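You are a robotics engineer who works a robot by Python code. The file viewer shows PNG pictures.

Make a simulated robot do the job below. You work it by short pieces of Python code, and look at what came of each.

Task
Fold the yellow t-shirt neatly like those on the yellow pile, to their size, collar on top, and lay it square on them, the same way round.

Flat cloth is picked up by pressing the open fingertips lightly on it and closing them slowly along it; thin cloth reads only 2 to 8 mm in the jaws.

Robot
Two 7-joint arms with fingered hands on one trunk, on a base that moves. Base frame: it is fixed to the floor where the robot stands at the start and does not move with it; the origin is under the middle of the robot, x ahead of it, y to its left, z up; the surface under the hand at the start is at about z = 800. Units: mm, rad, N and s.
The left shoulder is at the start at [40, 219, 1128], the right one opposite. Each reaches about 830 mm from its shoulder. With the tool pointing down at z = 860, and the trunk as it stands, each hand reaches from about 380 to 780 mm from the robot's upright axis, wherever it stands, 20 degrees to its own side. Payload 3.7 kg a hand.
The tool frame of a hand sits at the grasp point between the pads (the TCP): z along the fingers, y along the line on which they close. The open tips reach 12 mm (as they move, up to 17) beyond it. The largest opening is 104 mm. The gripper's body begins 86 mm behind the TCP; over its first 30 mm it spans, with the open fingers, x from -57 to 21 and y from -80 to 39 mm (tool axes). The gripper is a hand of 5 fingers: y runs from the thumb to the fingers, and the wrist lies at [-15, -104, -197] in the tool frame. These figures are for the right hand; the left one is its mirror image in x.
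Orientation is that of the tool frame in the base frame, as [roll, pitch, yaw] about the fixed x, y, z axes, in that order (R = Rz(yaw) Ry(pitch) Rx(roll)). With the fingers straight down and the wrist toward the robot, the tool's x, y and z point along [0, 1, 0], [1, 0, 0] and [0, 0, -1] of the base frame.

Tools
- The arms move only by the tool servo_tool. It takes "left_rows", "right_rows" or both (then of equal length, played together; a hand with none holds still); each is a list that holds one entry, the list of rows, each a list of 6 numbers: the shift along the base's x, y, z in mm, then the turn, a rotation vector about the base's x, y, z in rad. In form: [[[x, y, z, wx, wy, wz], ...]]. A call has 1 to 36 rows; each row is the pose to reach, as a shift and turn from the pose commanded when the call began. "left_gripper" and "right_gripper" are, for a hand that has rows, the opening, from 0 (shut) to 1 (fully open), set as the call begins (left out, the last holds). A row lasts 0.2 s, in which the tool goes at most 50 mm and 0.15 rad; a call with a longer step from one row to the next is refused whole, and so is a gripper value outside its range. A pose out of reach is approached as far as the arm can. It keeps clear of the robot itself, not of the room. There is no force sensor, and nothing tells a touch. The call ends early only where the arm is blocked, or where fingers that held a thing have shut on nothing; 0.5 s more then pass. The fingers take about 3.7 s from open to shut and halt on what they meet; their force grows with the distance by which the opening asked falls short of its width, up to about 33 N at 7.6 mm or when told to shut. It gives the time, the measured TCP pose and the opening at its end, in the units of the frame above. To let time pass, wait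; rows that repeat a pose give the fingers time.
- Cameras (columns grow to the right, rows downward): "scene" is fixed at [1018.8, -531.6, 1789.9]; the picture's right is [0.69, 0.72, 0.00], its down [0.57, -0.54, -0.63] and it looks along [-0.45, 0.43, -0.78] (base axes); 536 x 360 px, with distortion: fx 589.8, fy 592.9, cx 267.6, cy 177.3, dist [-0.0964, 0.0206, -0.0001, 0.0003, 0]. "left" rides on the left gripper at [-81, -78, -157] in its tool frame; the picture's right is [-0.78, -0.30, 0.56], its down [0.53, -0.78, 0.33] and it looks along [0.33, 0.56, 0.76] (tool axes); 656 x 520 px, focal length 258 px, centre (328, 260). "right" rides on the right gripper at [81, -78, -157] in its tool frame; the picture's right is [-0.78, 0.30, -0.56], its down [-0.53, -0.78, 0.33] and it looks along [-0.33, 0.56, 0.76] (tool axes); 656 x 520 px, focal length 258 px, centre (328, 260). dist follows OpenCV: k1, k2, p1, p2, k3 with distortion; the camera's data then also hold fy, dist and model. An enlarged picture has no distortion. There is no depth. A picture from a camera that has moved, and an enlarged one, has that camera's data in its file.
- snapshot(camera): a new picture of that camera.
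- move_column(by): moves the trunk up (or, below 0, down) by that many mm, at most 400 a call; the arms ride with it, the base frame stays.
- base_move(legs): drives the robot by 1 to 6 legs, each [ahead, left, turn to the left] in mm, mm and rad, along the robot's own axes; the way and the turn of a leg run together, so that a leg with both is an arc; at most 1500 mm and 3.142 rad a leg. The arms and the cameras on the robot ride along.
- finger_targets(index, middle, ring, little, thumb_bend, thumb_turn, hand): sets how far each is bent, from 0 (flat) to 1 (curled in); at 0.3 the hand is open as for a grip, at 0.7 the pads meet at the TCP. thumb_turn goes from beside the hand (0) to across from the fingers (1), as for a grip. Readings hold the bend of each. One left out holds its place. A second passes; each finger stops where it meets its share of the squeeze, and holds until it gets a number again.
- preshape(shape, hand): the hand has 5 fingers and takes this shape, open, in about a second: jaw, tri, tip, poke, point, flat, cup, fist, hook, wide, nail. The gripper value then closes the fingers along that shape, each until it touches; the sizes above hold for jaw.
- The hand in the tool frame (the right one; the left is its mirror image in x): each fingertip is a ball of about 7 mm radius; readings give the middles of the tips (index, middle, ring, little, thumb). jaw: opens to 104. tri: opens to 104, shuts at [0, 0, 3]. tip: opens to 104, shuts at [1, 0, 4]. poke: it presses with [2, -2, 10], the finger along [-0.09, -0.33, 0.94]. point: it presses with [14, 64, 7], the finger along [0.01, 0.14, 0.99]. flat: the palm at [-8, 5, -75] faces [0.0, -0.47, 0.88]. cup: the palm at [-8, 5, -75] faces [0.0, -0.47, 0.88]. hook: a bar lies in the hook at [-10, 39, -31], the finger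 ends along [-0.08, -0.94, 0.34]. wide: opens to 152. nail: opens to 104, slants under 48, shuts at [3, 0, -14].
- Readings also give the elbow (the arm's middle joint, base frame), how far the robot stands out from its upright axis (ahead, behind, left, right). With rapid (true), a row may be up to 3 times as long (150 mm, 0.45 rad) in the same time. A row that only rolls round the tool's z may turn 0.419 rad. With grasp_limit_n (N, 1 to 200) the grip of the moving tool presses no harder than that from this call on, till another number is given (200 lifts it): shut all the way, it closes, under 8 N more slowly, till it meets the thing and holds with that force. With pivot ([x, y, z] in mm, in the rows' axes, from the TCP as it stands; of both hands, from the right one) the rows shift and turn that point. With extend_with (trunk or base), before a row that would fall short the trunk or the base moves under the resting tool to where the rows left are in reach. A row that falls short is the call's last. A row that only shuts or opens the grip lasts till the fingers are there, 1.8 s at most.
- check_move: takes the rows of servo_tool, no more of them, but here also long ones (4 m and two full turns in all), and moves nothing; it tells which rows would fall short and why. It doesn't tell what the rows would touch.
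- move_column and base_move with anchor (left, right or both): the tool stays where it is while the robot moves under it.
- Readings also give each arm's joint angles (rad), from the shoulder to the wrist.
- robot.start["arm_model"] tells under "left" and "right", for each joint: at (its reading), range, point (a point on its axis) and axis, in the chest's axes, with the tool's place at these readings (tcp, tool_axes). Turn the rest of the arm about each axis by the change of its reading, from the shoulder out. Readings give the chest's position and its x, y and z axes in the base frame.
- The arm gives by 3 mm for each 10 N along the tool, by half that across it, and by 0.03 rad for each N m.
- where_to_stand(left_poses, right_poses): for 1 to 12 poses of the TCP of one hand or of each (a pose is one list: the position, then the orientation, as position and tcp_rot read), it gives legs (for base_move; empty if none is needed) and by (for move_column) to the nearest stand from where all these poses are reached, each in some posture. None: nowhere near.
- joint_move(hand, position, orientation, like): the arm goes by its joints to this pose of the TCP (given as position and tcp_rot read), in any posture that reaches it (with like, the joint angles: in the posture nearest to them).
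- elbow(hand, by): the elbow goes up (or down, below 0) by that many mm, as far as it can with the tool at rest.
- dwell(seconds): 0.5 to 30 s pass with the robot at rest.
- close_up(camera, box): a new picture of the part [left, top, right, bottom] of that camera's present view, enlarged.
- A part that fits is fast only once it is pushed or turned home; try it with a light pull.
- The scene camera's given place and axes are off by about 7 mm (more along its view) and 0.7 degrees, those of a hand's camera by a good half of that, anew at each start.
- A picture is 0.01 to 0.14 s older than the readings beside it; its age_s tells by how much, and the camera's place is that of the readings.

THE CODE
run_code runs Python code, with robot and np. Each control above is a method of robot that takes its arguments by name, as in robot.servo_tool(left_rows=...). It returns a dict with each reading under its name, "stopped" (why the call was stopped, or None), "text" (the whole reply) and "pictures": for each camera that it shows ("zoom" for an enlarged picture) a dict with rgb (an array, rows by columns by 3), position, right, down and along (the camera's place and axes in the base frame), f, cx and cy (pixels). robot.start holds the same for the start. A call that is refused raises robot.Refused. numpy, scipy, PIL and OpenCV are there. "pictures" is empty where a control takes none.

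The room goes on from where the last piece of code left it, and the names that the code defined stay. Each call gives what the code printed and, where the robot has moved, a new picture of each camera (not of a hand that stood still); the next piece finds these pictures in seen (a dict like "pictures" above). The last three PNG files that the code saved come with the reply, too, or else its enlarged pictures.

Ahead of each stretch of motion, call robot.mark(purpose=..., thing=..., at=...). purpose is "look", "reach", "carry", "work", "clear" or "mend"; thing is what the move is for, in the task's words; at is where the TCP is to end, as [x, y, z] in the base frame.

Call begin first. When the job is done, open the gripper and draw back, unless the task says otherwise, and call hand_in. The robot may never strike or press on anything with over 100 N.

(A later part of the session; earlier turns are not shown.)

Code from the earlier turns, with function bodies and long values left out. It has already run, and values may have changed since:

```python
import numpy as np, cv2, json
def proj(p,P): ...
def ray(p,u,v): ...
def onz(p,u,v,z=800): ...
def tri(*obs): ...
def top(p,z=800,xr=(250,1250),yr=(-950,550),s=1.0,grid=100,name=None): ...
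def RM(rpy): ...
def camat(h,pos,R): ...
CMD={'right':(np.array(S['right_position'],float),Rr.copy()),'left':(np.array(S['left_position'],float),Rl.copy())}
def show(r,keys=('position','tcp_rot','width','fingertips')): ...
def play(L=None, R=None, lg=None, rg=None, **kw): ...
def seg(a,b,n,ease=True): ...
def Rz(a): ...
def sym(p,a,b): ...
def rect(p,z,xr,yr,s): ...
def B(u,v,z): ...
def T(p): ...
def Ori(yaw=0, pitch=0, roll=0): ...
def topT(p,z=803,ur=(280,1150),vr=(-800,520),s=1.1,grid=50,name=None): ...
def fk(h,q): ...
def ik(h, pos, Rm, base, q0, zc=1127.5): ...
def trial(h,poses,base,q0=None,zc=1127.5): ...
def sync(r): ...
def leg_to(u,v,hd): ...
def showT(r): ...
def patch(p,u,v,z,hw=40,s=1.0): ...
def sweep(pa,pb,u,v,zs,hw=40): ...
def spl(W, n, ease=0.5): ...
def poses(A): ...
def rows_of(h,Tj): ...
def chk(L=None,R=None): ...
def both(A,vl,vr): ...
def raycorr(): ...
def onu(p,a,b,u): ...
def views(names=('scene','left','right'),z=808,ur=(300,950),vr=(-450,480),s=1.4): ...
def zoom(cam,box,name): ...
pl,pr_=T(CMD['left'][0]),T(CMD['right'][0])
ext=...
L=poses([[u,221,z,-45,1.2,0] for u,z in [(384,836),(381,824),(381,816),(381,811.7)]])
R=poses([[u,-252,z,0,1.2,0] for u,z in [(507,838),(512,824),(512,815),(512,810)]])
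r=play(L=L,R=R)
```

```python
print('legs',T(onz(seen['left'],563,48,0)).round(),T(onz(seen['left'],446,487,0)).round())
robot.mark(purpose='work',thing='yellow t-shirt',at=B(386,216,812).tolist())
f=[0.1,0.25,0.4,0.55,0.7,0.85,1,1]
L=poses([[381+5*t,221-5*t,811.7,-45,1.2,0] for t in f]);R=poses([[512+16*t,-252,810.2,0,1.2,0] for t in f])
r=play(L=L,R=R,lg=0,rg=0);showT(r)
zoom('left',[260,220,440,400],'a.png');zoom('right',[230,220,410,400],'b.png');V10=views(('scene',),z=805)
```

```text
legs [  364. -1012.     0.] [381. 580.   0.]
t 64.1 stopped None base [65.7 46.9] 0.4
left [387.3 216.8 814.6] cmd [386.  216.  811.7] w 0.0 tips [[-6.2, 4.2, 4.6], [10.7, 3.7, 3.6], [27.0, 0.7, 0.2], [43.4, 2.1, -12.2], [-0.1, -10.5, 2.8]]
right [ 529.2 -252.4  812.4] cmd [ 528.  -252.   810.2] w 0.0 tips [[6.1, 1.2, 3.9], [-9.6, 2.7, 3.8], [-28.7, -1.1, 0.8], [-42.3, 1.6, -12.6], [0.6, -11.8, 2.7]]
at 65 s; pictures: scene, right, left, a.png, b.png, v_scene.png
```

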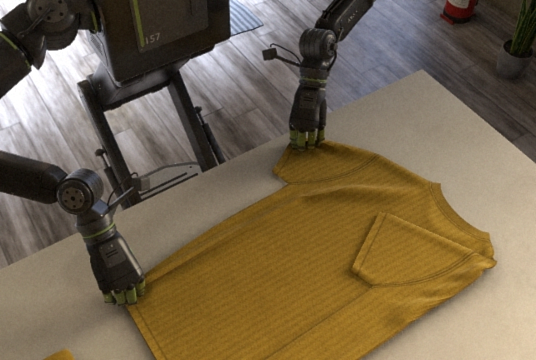

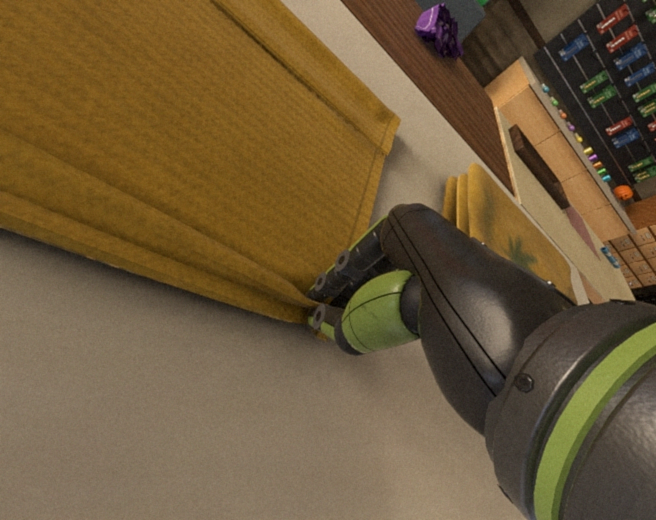

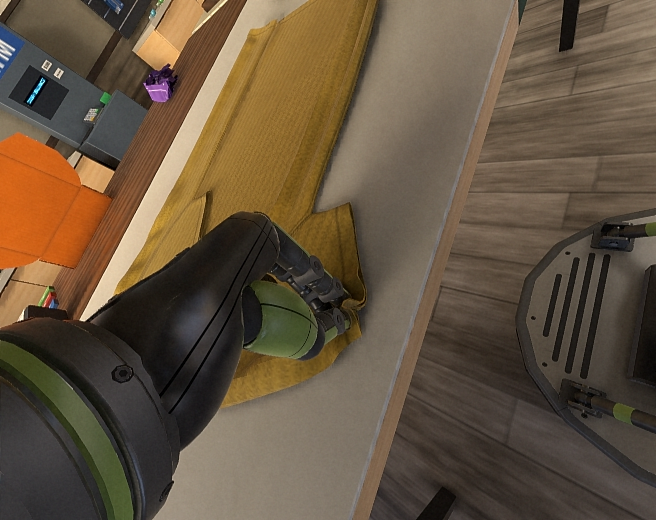

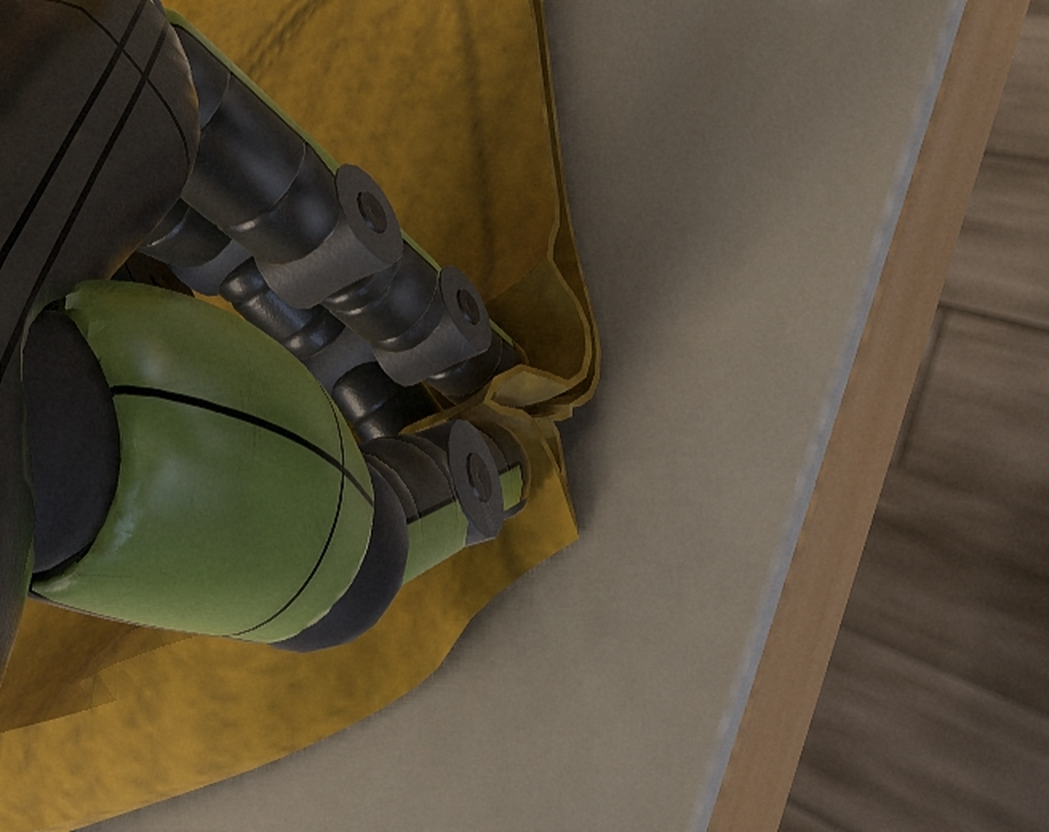

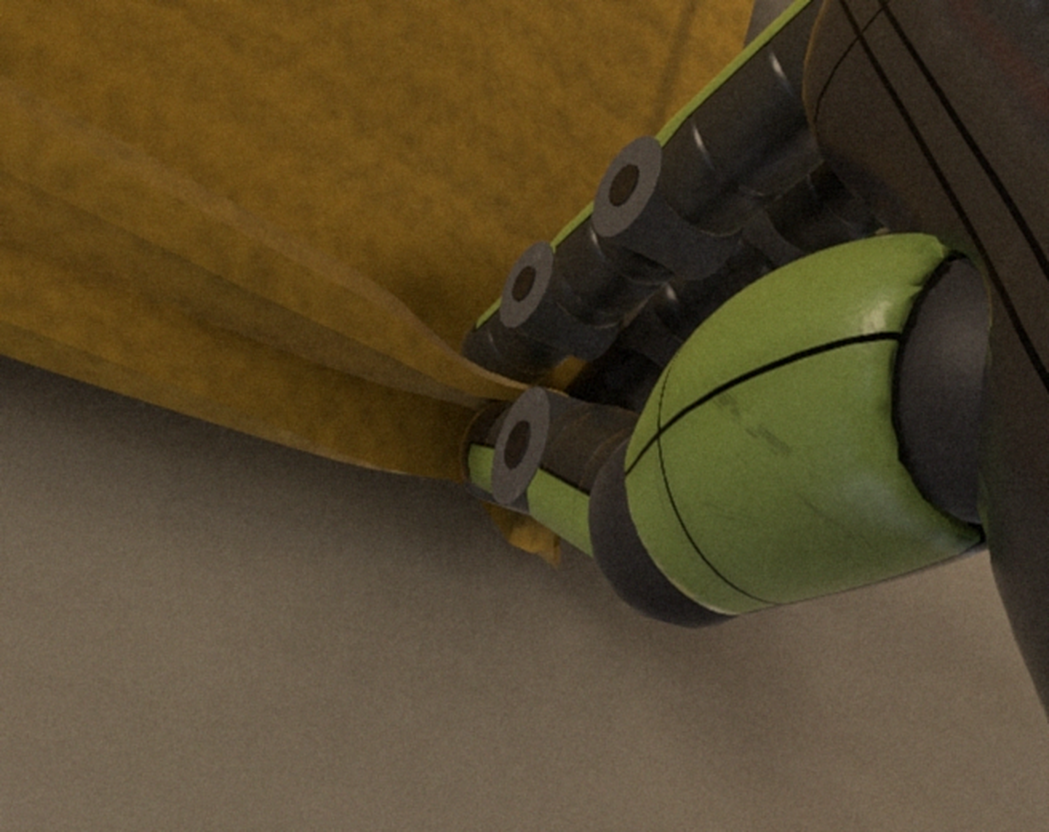

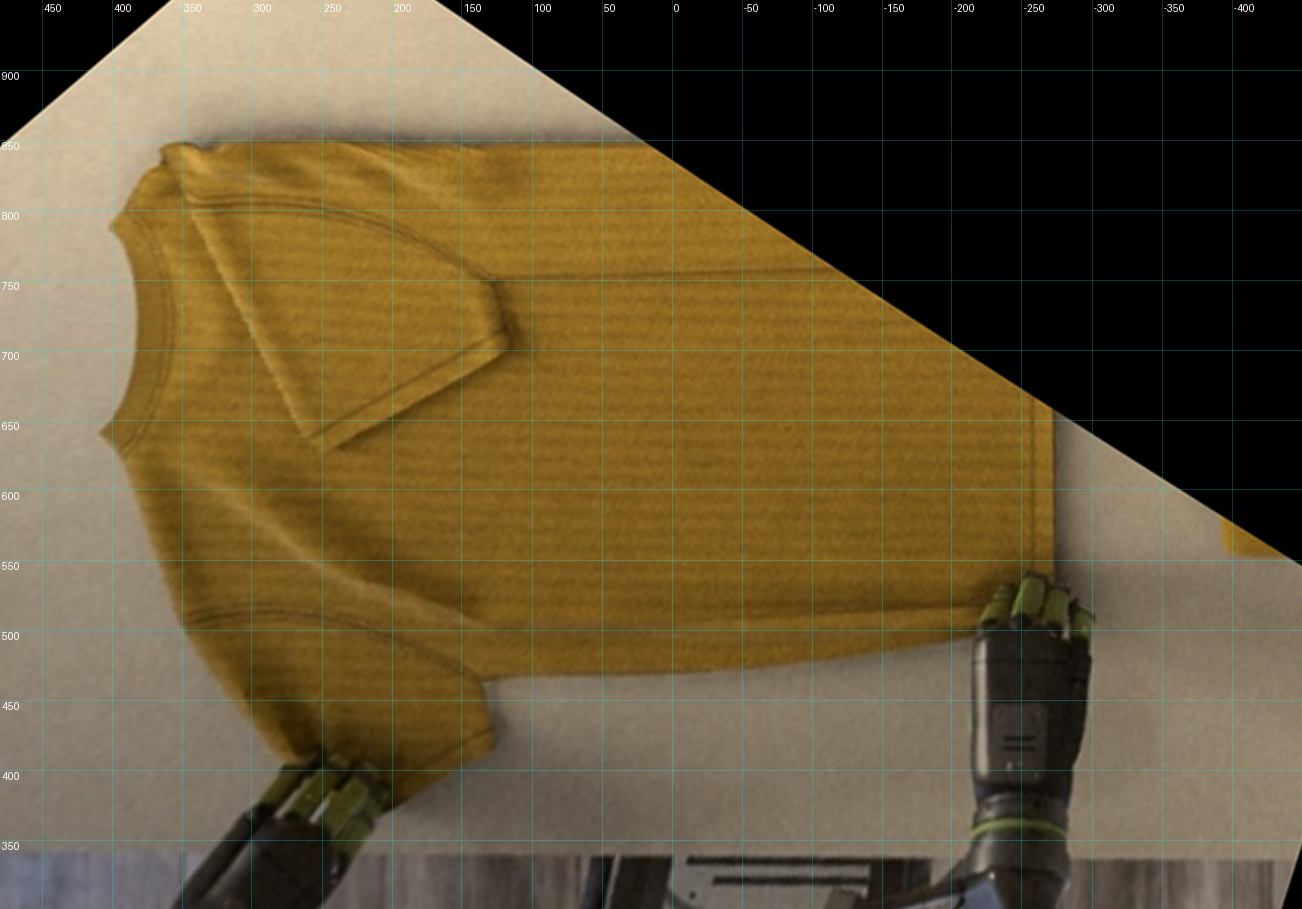

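```python
n=14;t=np.arange(1,n+1)/n;ph=np.pi*(0.55*t+0.45*(3*t*t-2*t**3))
L=poses([[569-182*np.cos(p),217+3*p/np.pi,815+152*np.sin(p)+22*p/np.pi,-45+10*p/np.pi,1,0] for p in ph])
R=poses([[577-48*np.cos(p),-252-1*p/np.pi,813+42*np.sin(p)+17*p/np.pi,0,1.2-12*p/np.pi,0] for p in ph])
if chk(L,R):
    robot.mark(purpose='work',thing='yellow t-shirt',at=B(751,220,837).tolist())
    r=play(L=L,R=R);showT(r);V11=views(z=810)
```

```text
every row is in reach
left fingertips at the last pose, as now bent (base frame): [[777.0, 76.0, 832.0], [788.0, 89.0, 833.0], [798.0, 103.0, 836.0], [811.0, 113.0, 849.0], [772.0, 90.0, 834.0]]
right fingertips at the last pose, as now bent (base frame): [[573.0, -353.0, 825.0], [569.0, -373.0, 825.0], [565.0, -387.0, 829.0], [567.0, -403.0, 841.0], [560.0, -358.0, 828.0]]
t 68.6 stopped None base [65.7 46.9] 0.4
left [751.8 220.8 837.6] cmd [751. 220. 837.] w 0.0 tips [[-6.2, 4.2, 4.6], [9.9, 3.1, 4.5], [26.8, 0.4, 0.2], [43.4, 2.1, -12.2], [-0.1, -8.0, 3.4]]
right [ 625.7 -253.3  829.4] cmd [ 625. -253.  830.] w 0.0 tips [[7.5, 3.7, 4.2], [-11.1, 1.5, 3.4], [-28.7, -1.1, 0.8], [-42.3, 1.6, -12.6], [1.0, -9.9, 2.5]]
at 69 s; pictures: scene, right, left, v_scene.png, v_left.png, v_right.png
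```

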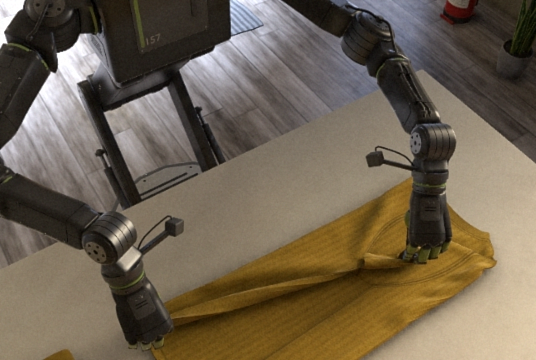

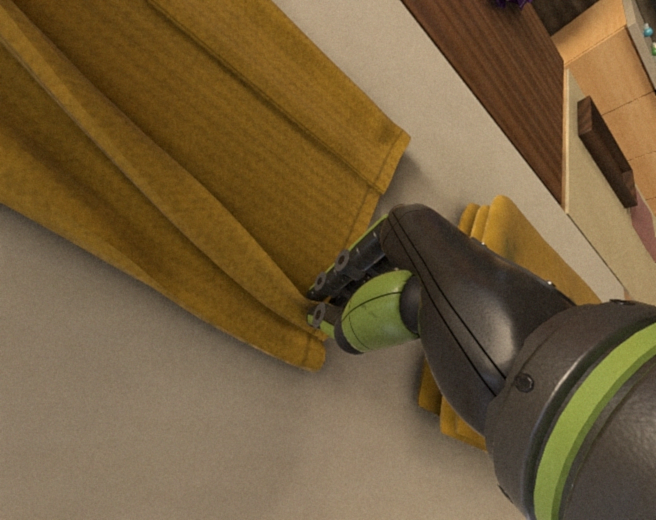

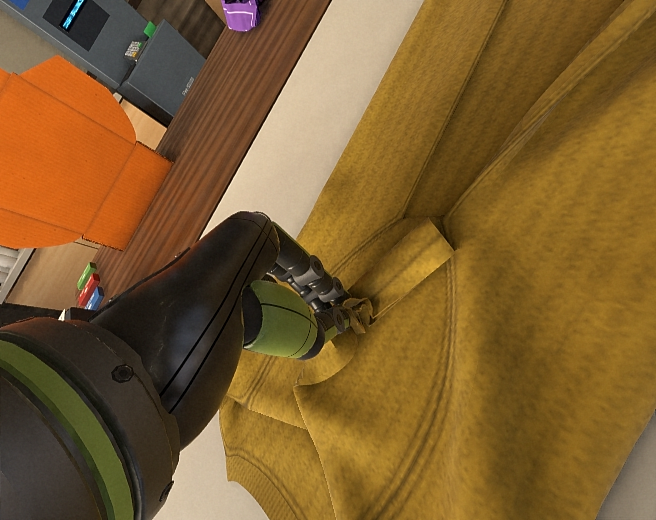

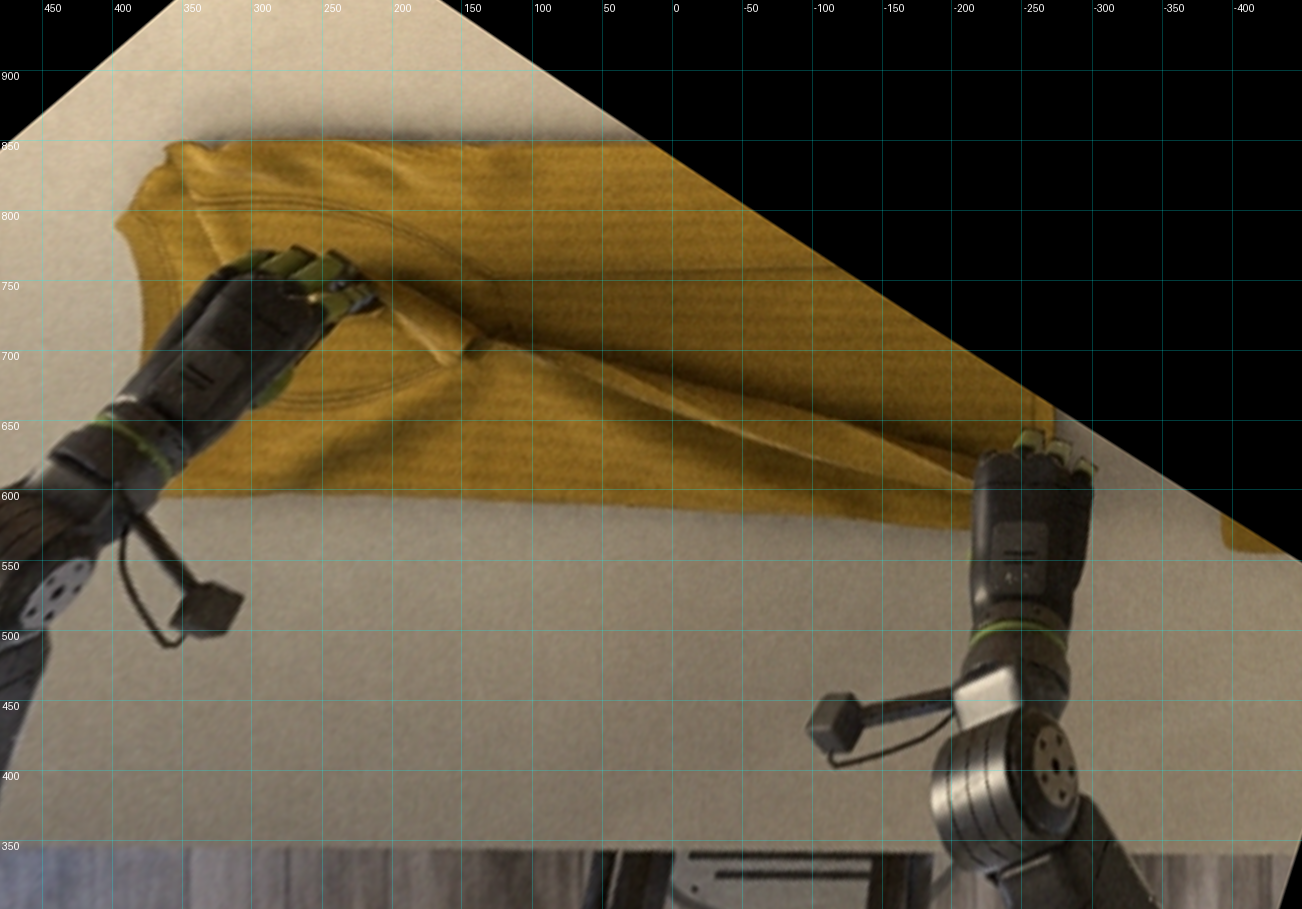

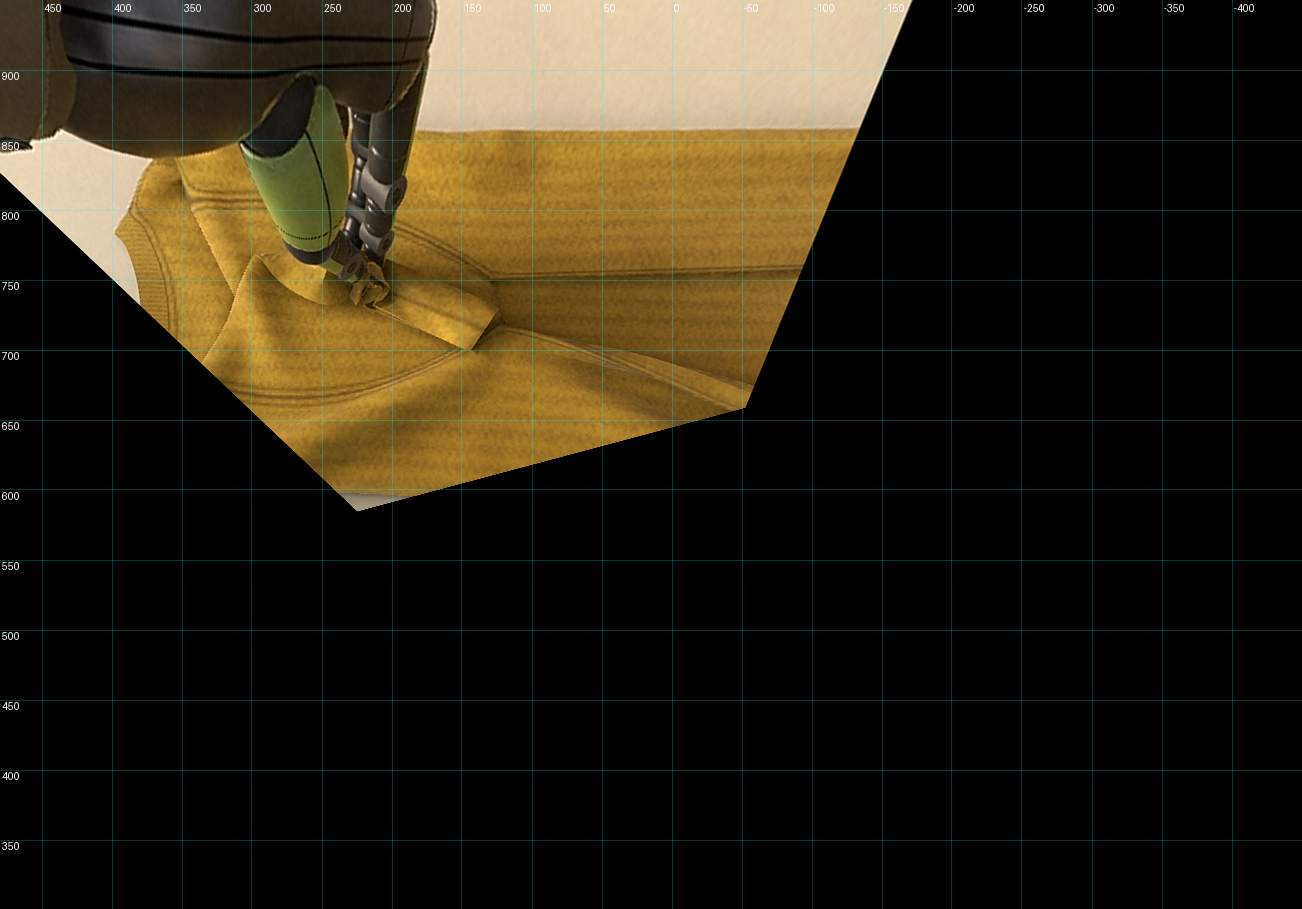

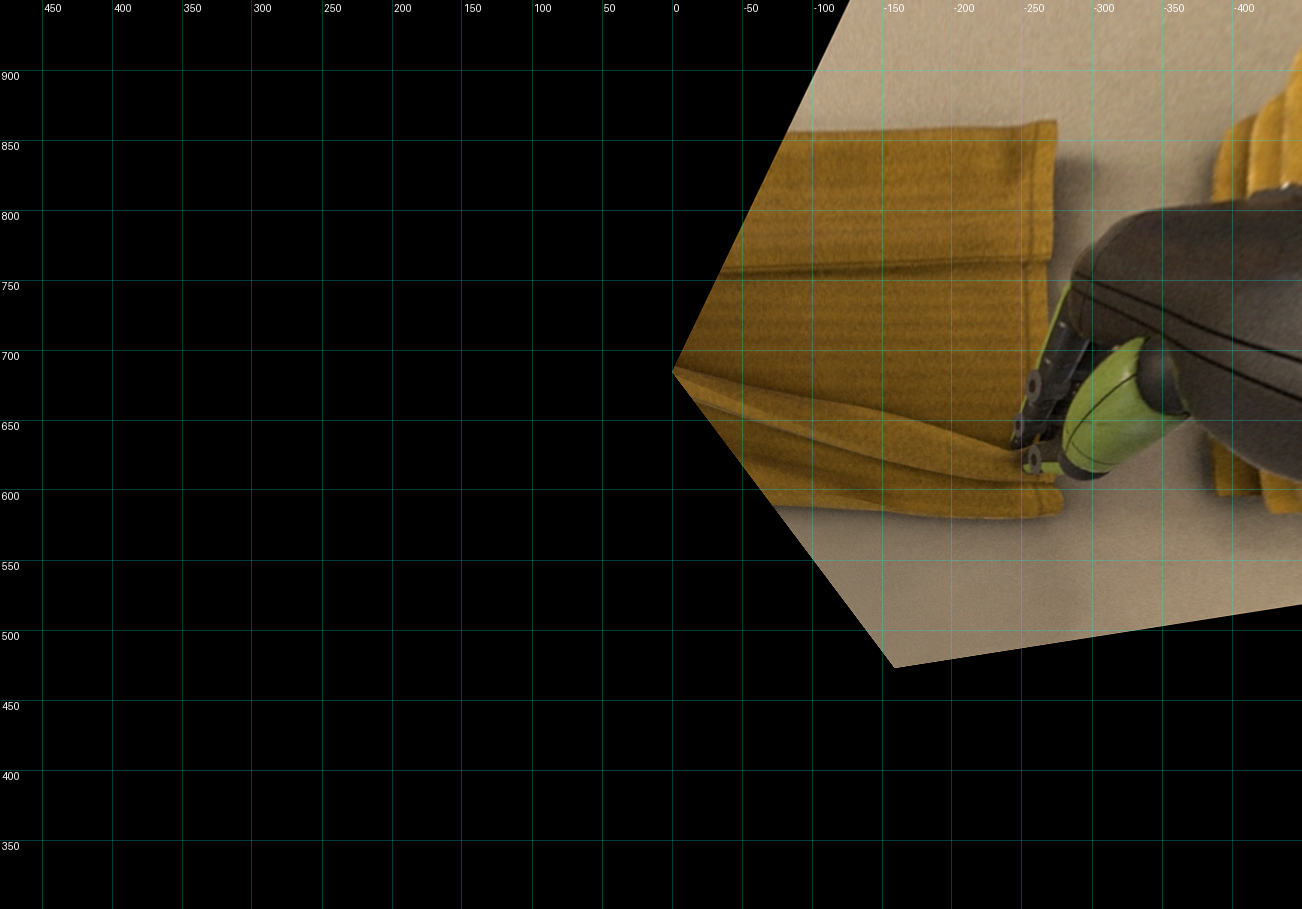

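```python
L=poses([[u,220,z,-35,p,0] for u,z,p in [(742,856,0),(718,884,-2),(688,908,-4),(664,920,-6),(664,912,-8),(682,888,-10),(700,862,-12),(711,843,-13),(714,834,-14)]])
R=poses([[625,-253,830-2*i/8,0,-11-19*i/8,0] for i in range(9)])
if chk(L,R):
    robot.mark(purpose='work',thing='yellow t-shirt',at=B(714,220,834).tolist())
    r=play(L=L,R=R);showT(r);V12=views(z=810)
```

```text
every row is in reach
left fingertips at the last pose, as now bent (base frame): [[739.0, 84.0, 828.0], [751.0, 96.0, 829.0], [762.0, 110.0, 834.0], [776.0, 118.0, 845.0], [736.0, 97.0, 833.0]]
right fingertips at the last pose, as now bent (base frame): [[573.0, -353.0, 822.0], [568.0, -371.0, 823.0], [565.0, -387.0, 827.0], [571.0, -404.0, 837.0], [561.0, -357.0, 830.0]]
t 70.9 stopped None base [65.7 47. ] 0.4
left [714.6 221.1 834.4] cmd [714. 220. 834.] w 0.0 tips [[-6.2, 4.2, 4.6], [9.9, 3.1, 4.5], [26.8, 0.4, 0.2], [43.4, 2.1, -12.2], [-0.5, -8.2, 2.5]]
right [ 626.  -253.5  826.8] cmd [ 625. -253.  828.] w 0.0 tips [[7.5, 3.7, 4.2], [-11.1, 1.5, 3.4], [-28.7, -1.1, 0.8], [-42.3, 1.6, -12.6], [1.0, -9.9, 2.5]]
at 73 s; pictures: scene, right, left, v_scene.png, v_left.png, v_right.png
```

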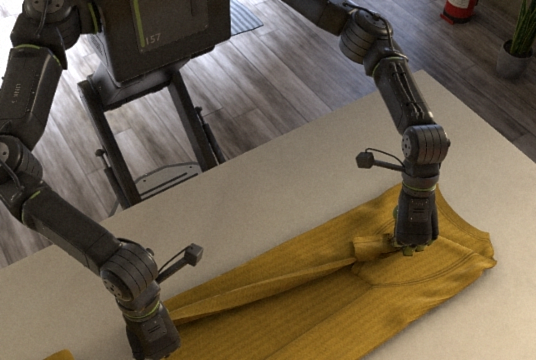

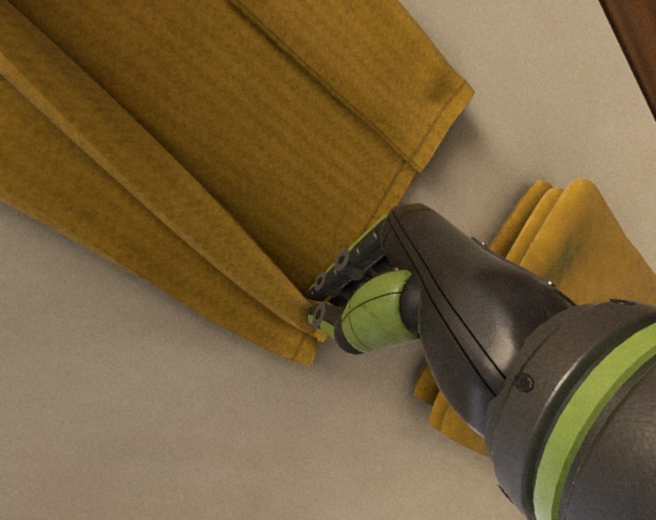

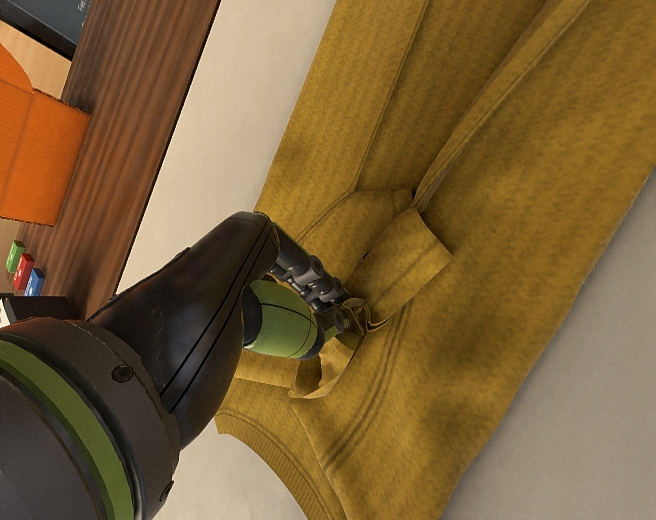

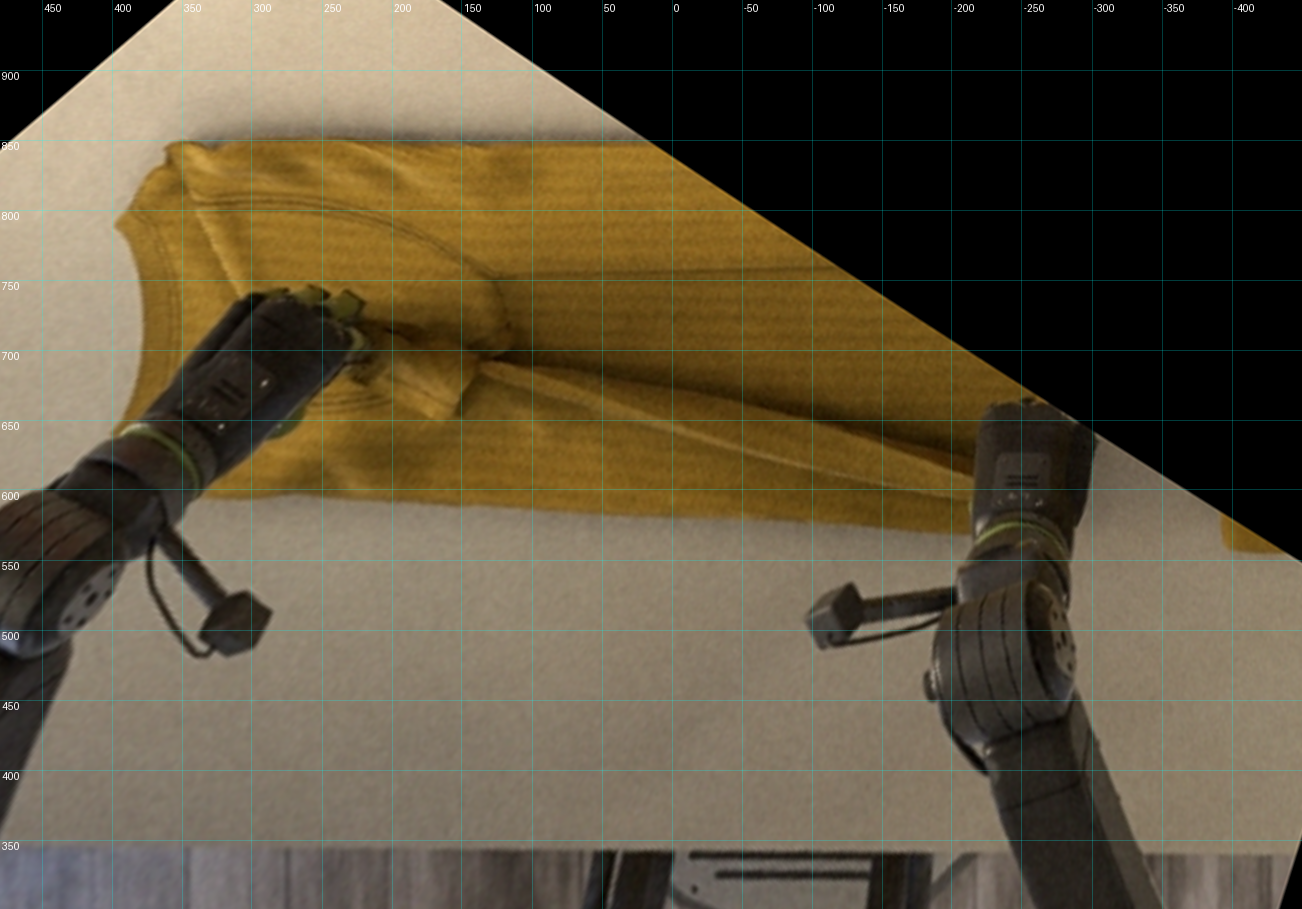

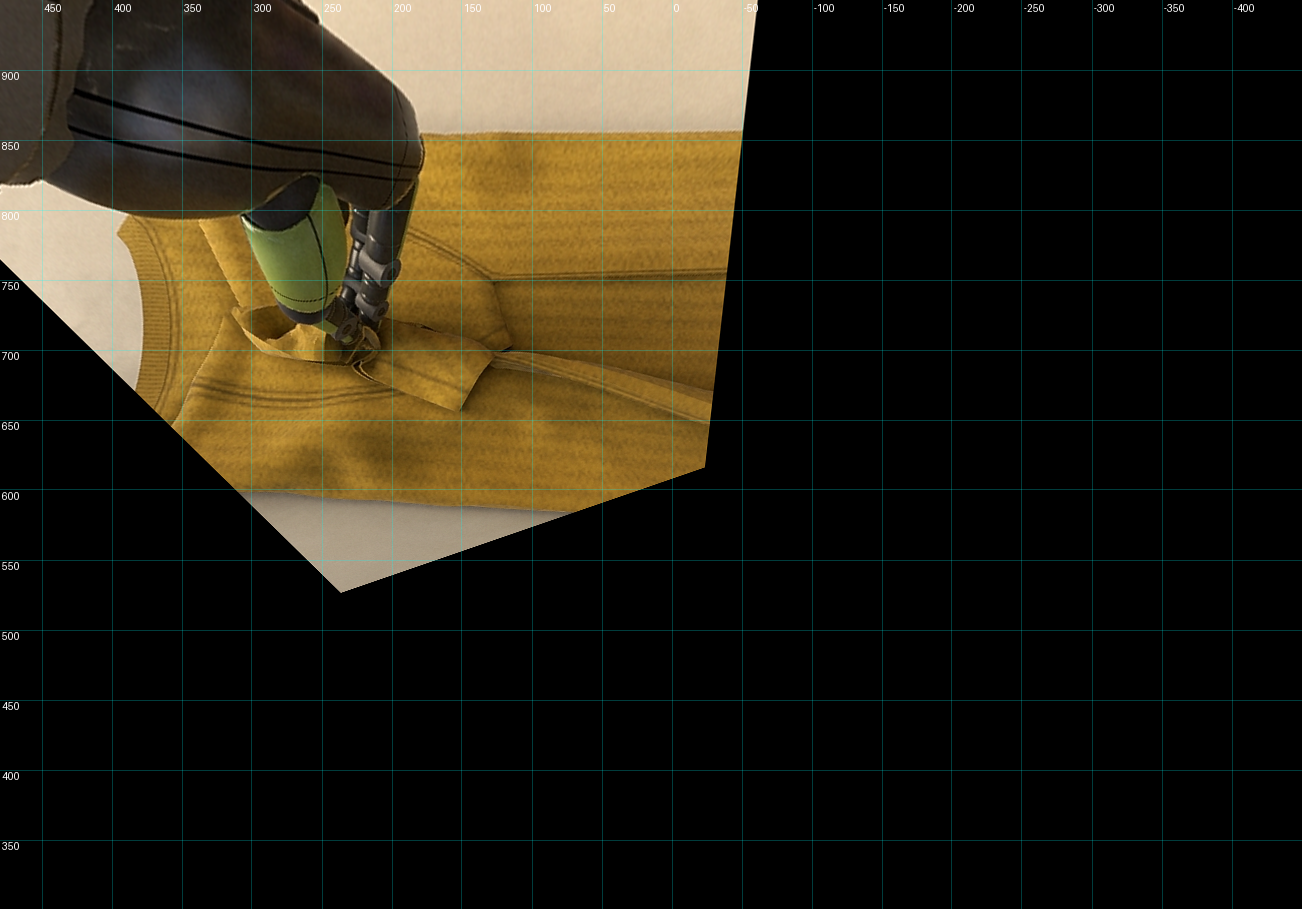

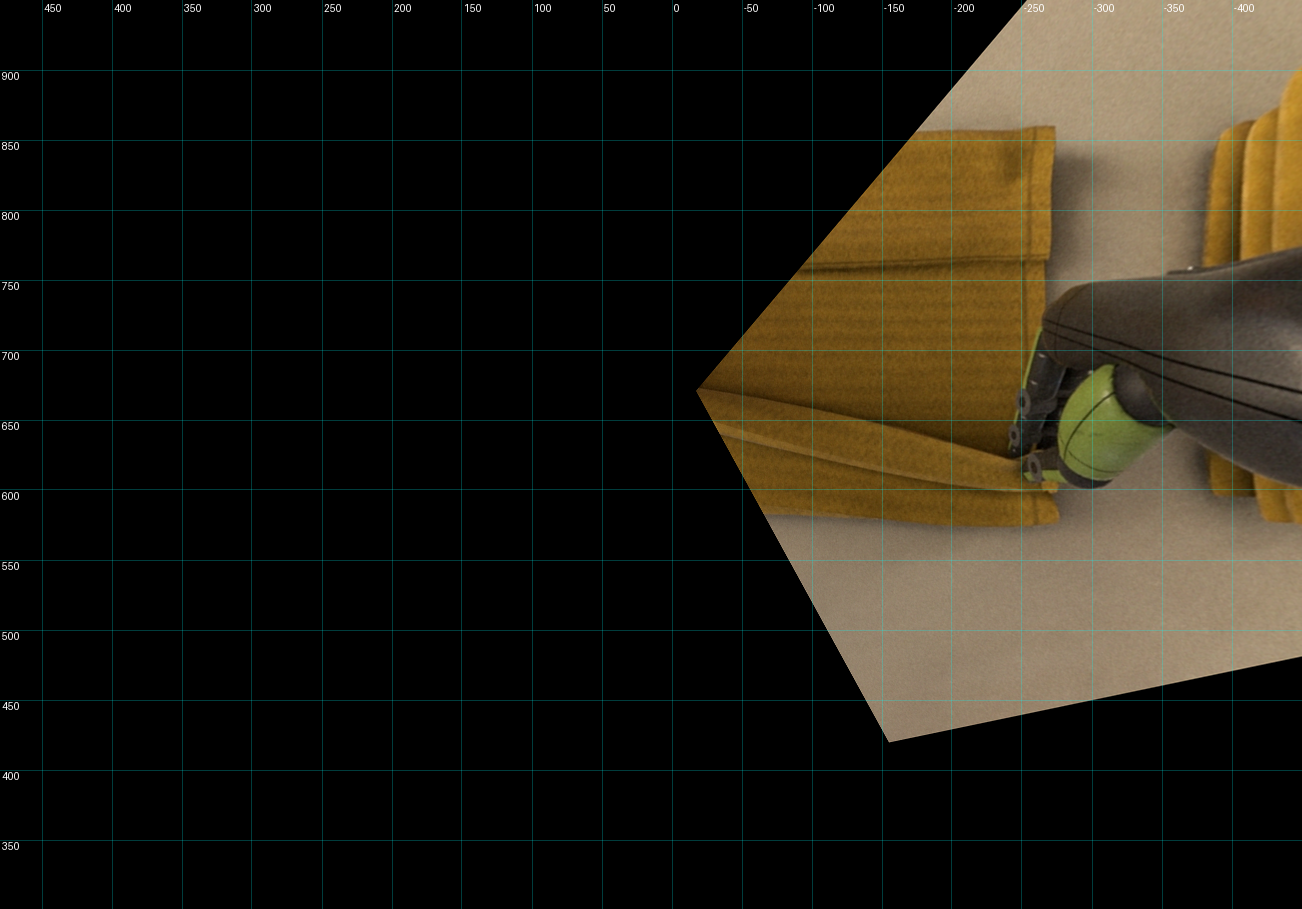

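```python
A=np.r_[spl([[714,220,834,-35,-14,0],[670,220,905,-38,-8,0],[600,218,960,-42,-2,0],[535,218,968,-45,0,0]],8),
        spl([[535,218,968,-45,0,0],[600,221,945,-42,-3,0],[665,224,895,-38,-9,0],[708,226,838,-35,-14,0]],8)]
L=poses(A)
if chk(L=L):
    robot.mark(purpose='mend',thing='yellow t-shirt',at=B(708,226,838).tolist())
    r=play(L=L);showT(r);V13=views(('scene','left'),z=810)
```

```text
every row is in reach
left fingertips at the last pose, as now bent (base frame): [[734.0, 91.0, 832.0], [746.0, 103.0, 833.0], [757.0, 117.0, 838.0], [771.0, 125.0, 849.0], [732.0, 104.0, 837.0]]
t 81.2 stopped None base [65.7 46.9] 0.4
left [708.6 226.6 837.9] cmd [708. 226. 838.] w 0.0 tips [[-6.2, 4.2, 4.6], [9.9, 3.1, 4.5], [26.8, 0.4, 0.2], [43.4, 2.1, -12.2], [0.7, -7.8, 1.5]]
right [ 625.4 -253.   827.7] cmd [ 625. -253.  828.] w 0.0 tips [[7.5, 3.7, 4.2], [-11.1, 1.5, 3.4], [-28.7, -1.1, 0.8], [-42.3, 1.6, -12.6], [1.0, -9.9, 2.5]]
at 81 s; pictures: scene, left, v_scene.png, v_left.png
```

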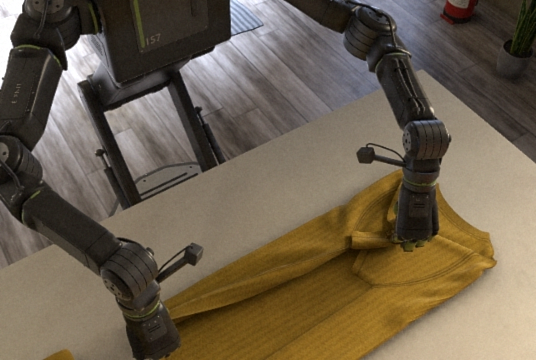

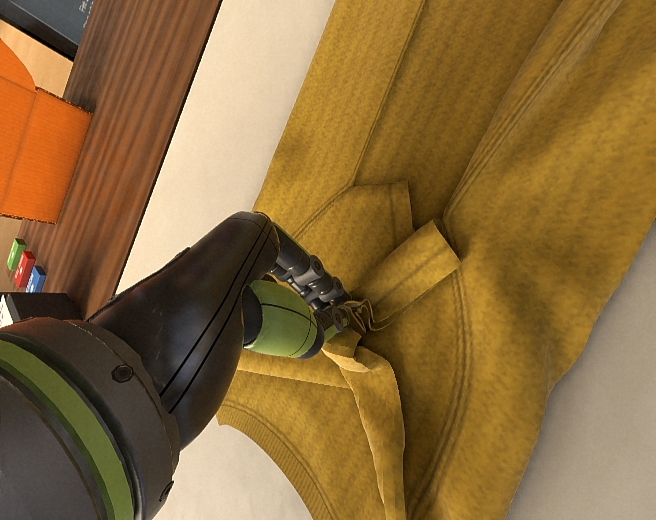

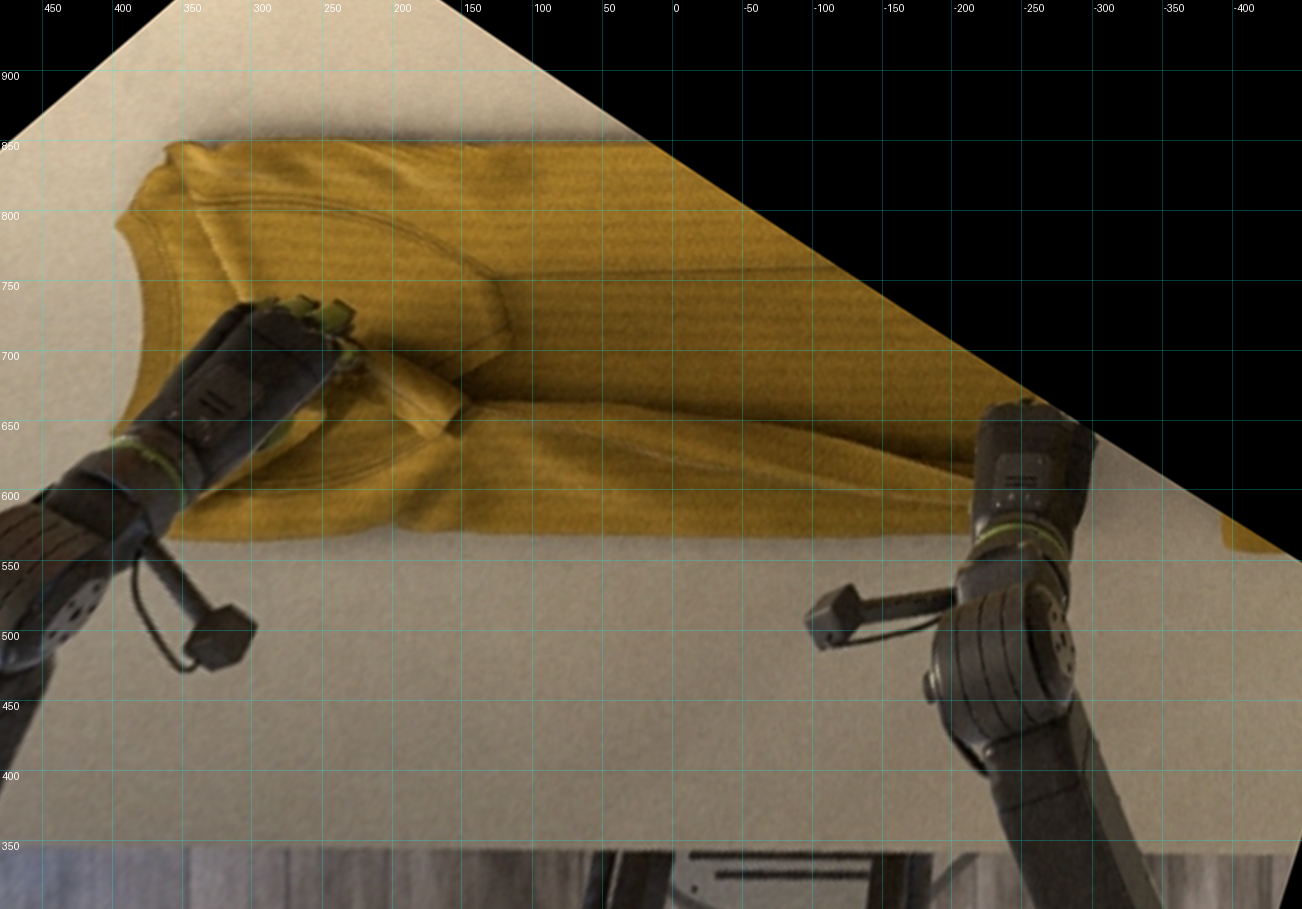

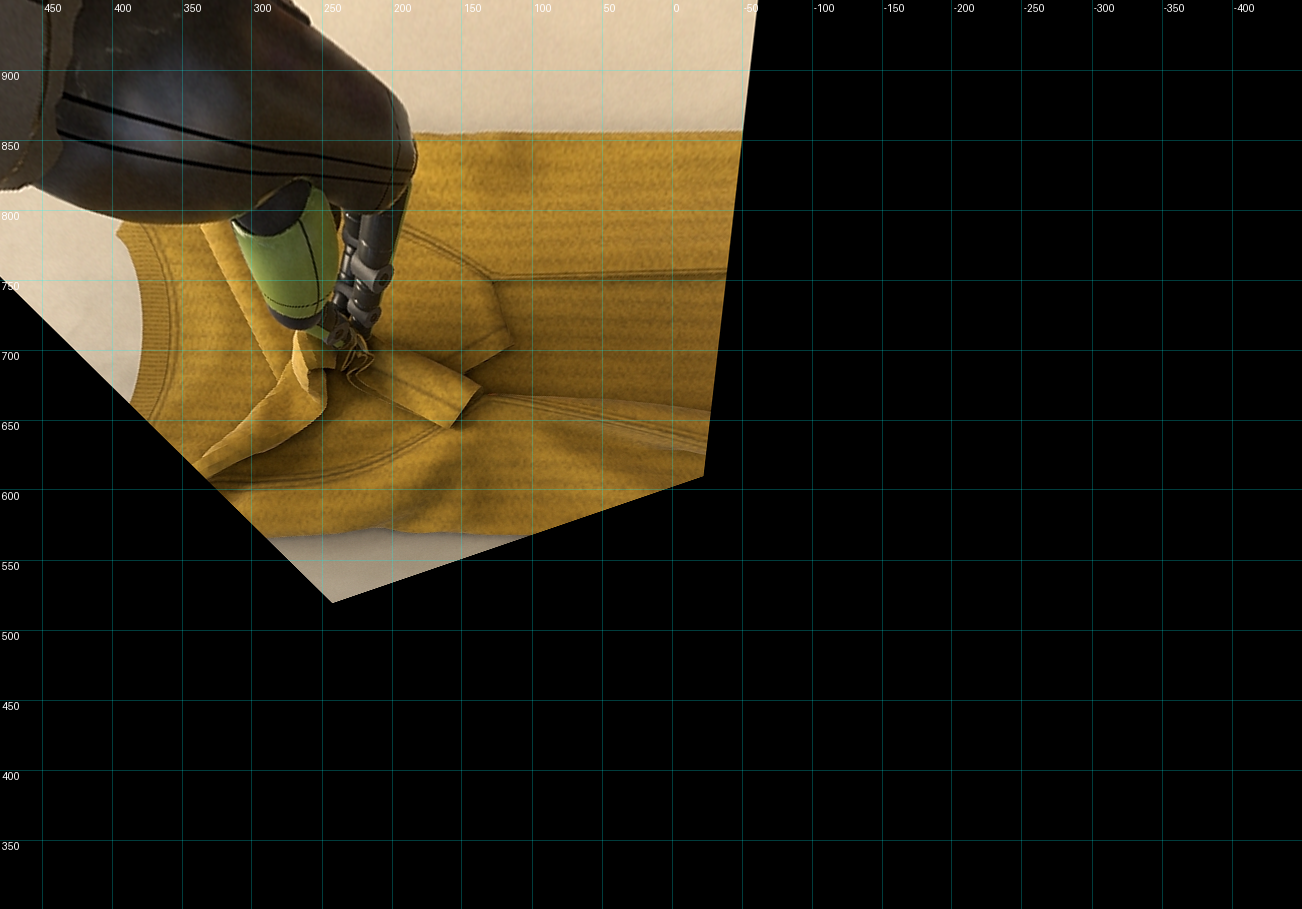

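```python
L=poses([[u,v,z,y,p,0] for u,v,z,y,p in [(714,227,839,-34,-13),(722,228,838,-32,-12),(730,229,836,-31,-11),(735,229,834,-30,-10)]])
R=poses([[u,-254,827,0,-30,0] for u in (627,630,633,635)])
if chk(L,R):
    robot.mark(purpose='work',thing='yellow t-shirt',at=B(735,229,834).tolist())
    r=play(L=L,R=R);showT(r);V13=views(z=810)
```

```text
every row is in reach
left fingertips at the last pose, as now bent (base frame): [[763.0, 89.0, 828.0], [773.0, 102.0, 830.0], [782.0, 116.0, 834.0], [796.0, 126.0, 845.0], [760.0, 101.0, 833.0]]
right fingertips at the last pose, as now bent (base frame): [[583.0, -356.0, 821.0], [578.0, -373.0, 822.0], [574.0, -390.0, 826.0], [581.0, -406.0, 836.0], [571.0, -360.0, 829.0]]
t 82.6 stopped None base [65.7 46.9] 0.4
left [736.1 230.  834. ] cmd [735. 229. 834.] w 0.0 tips [[-6.2, 4.2, 4.6], [9.9, 3.1, 4.5], [26.8, 0.4, 0.2], [43.4, 2.1, -12.2], [0.7, -7.8, 1.5]]
right [ 636.5 -253.4  826.3] cmd [ 635. -254.  827.] w 0.0 tips [[7.5, 3.7, 4.2], [-11.1, 1.5, 3.4], [-28.7, -1.1, 0.8], [-42.3, 1.6, -12.6], [1.0, -9.9, 2.5]]
at 83 s; pictures: scene, right, left, v_scene.png, v_left.png, v_right.png
```

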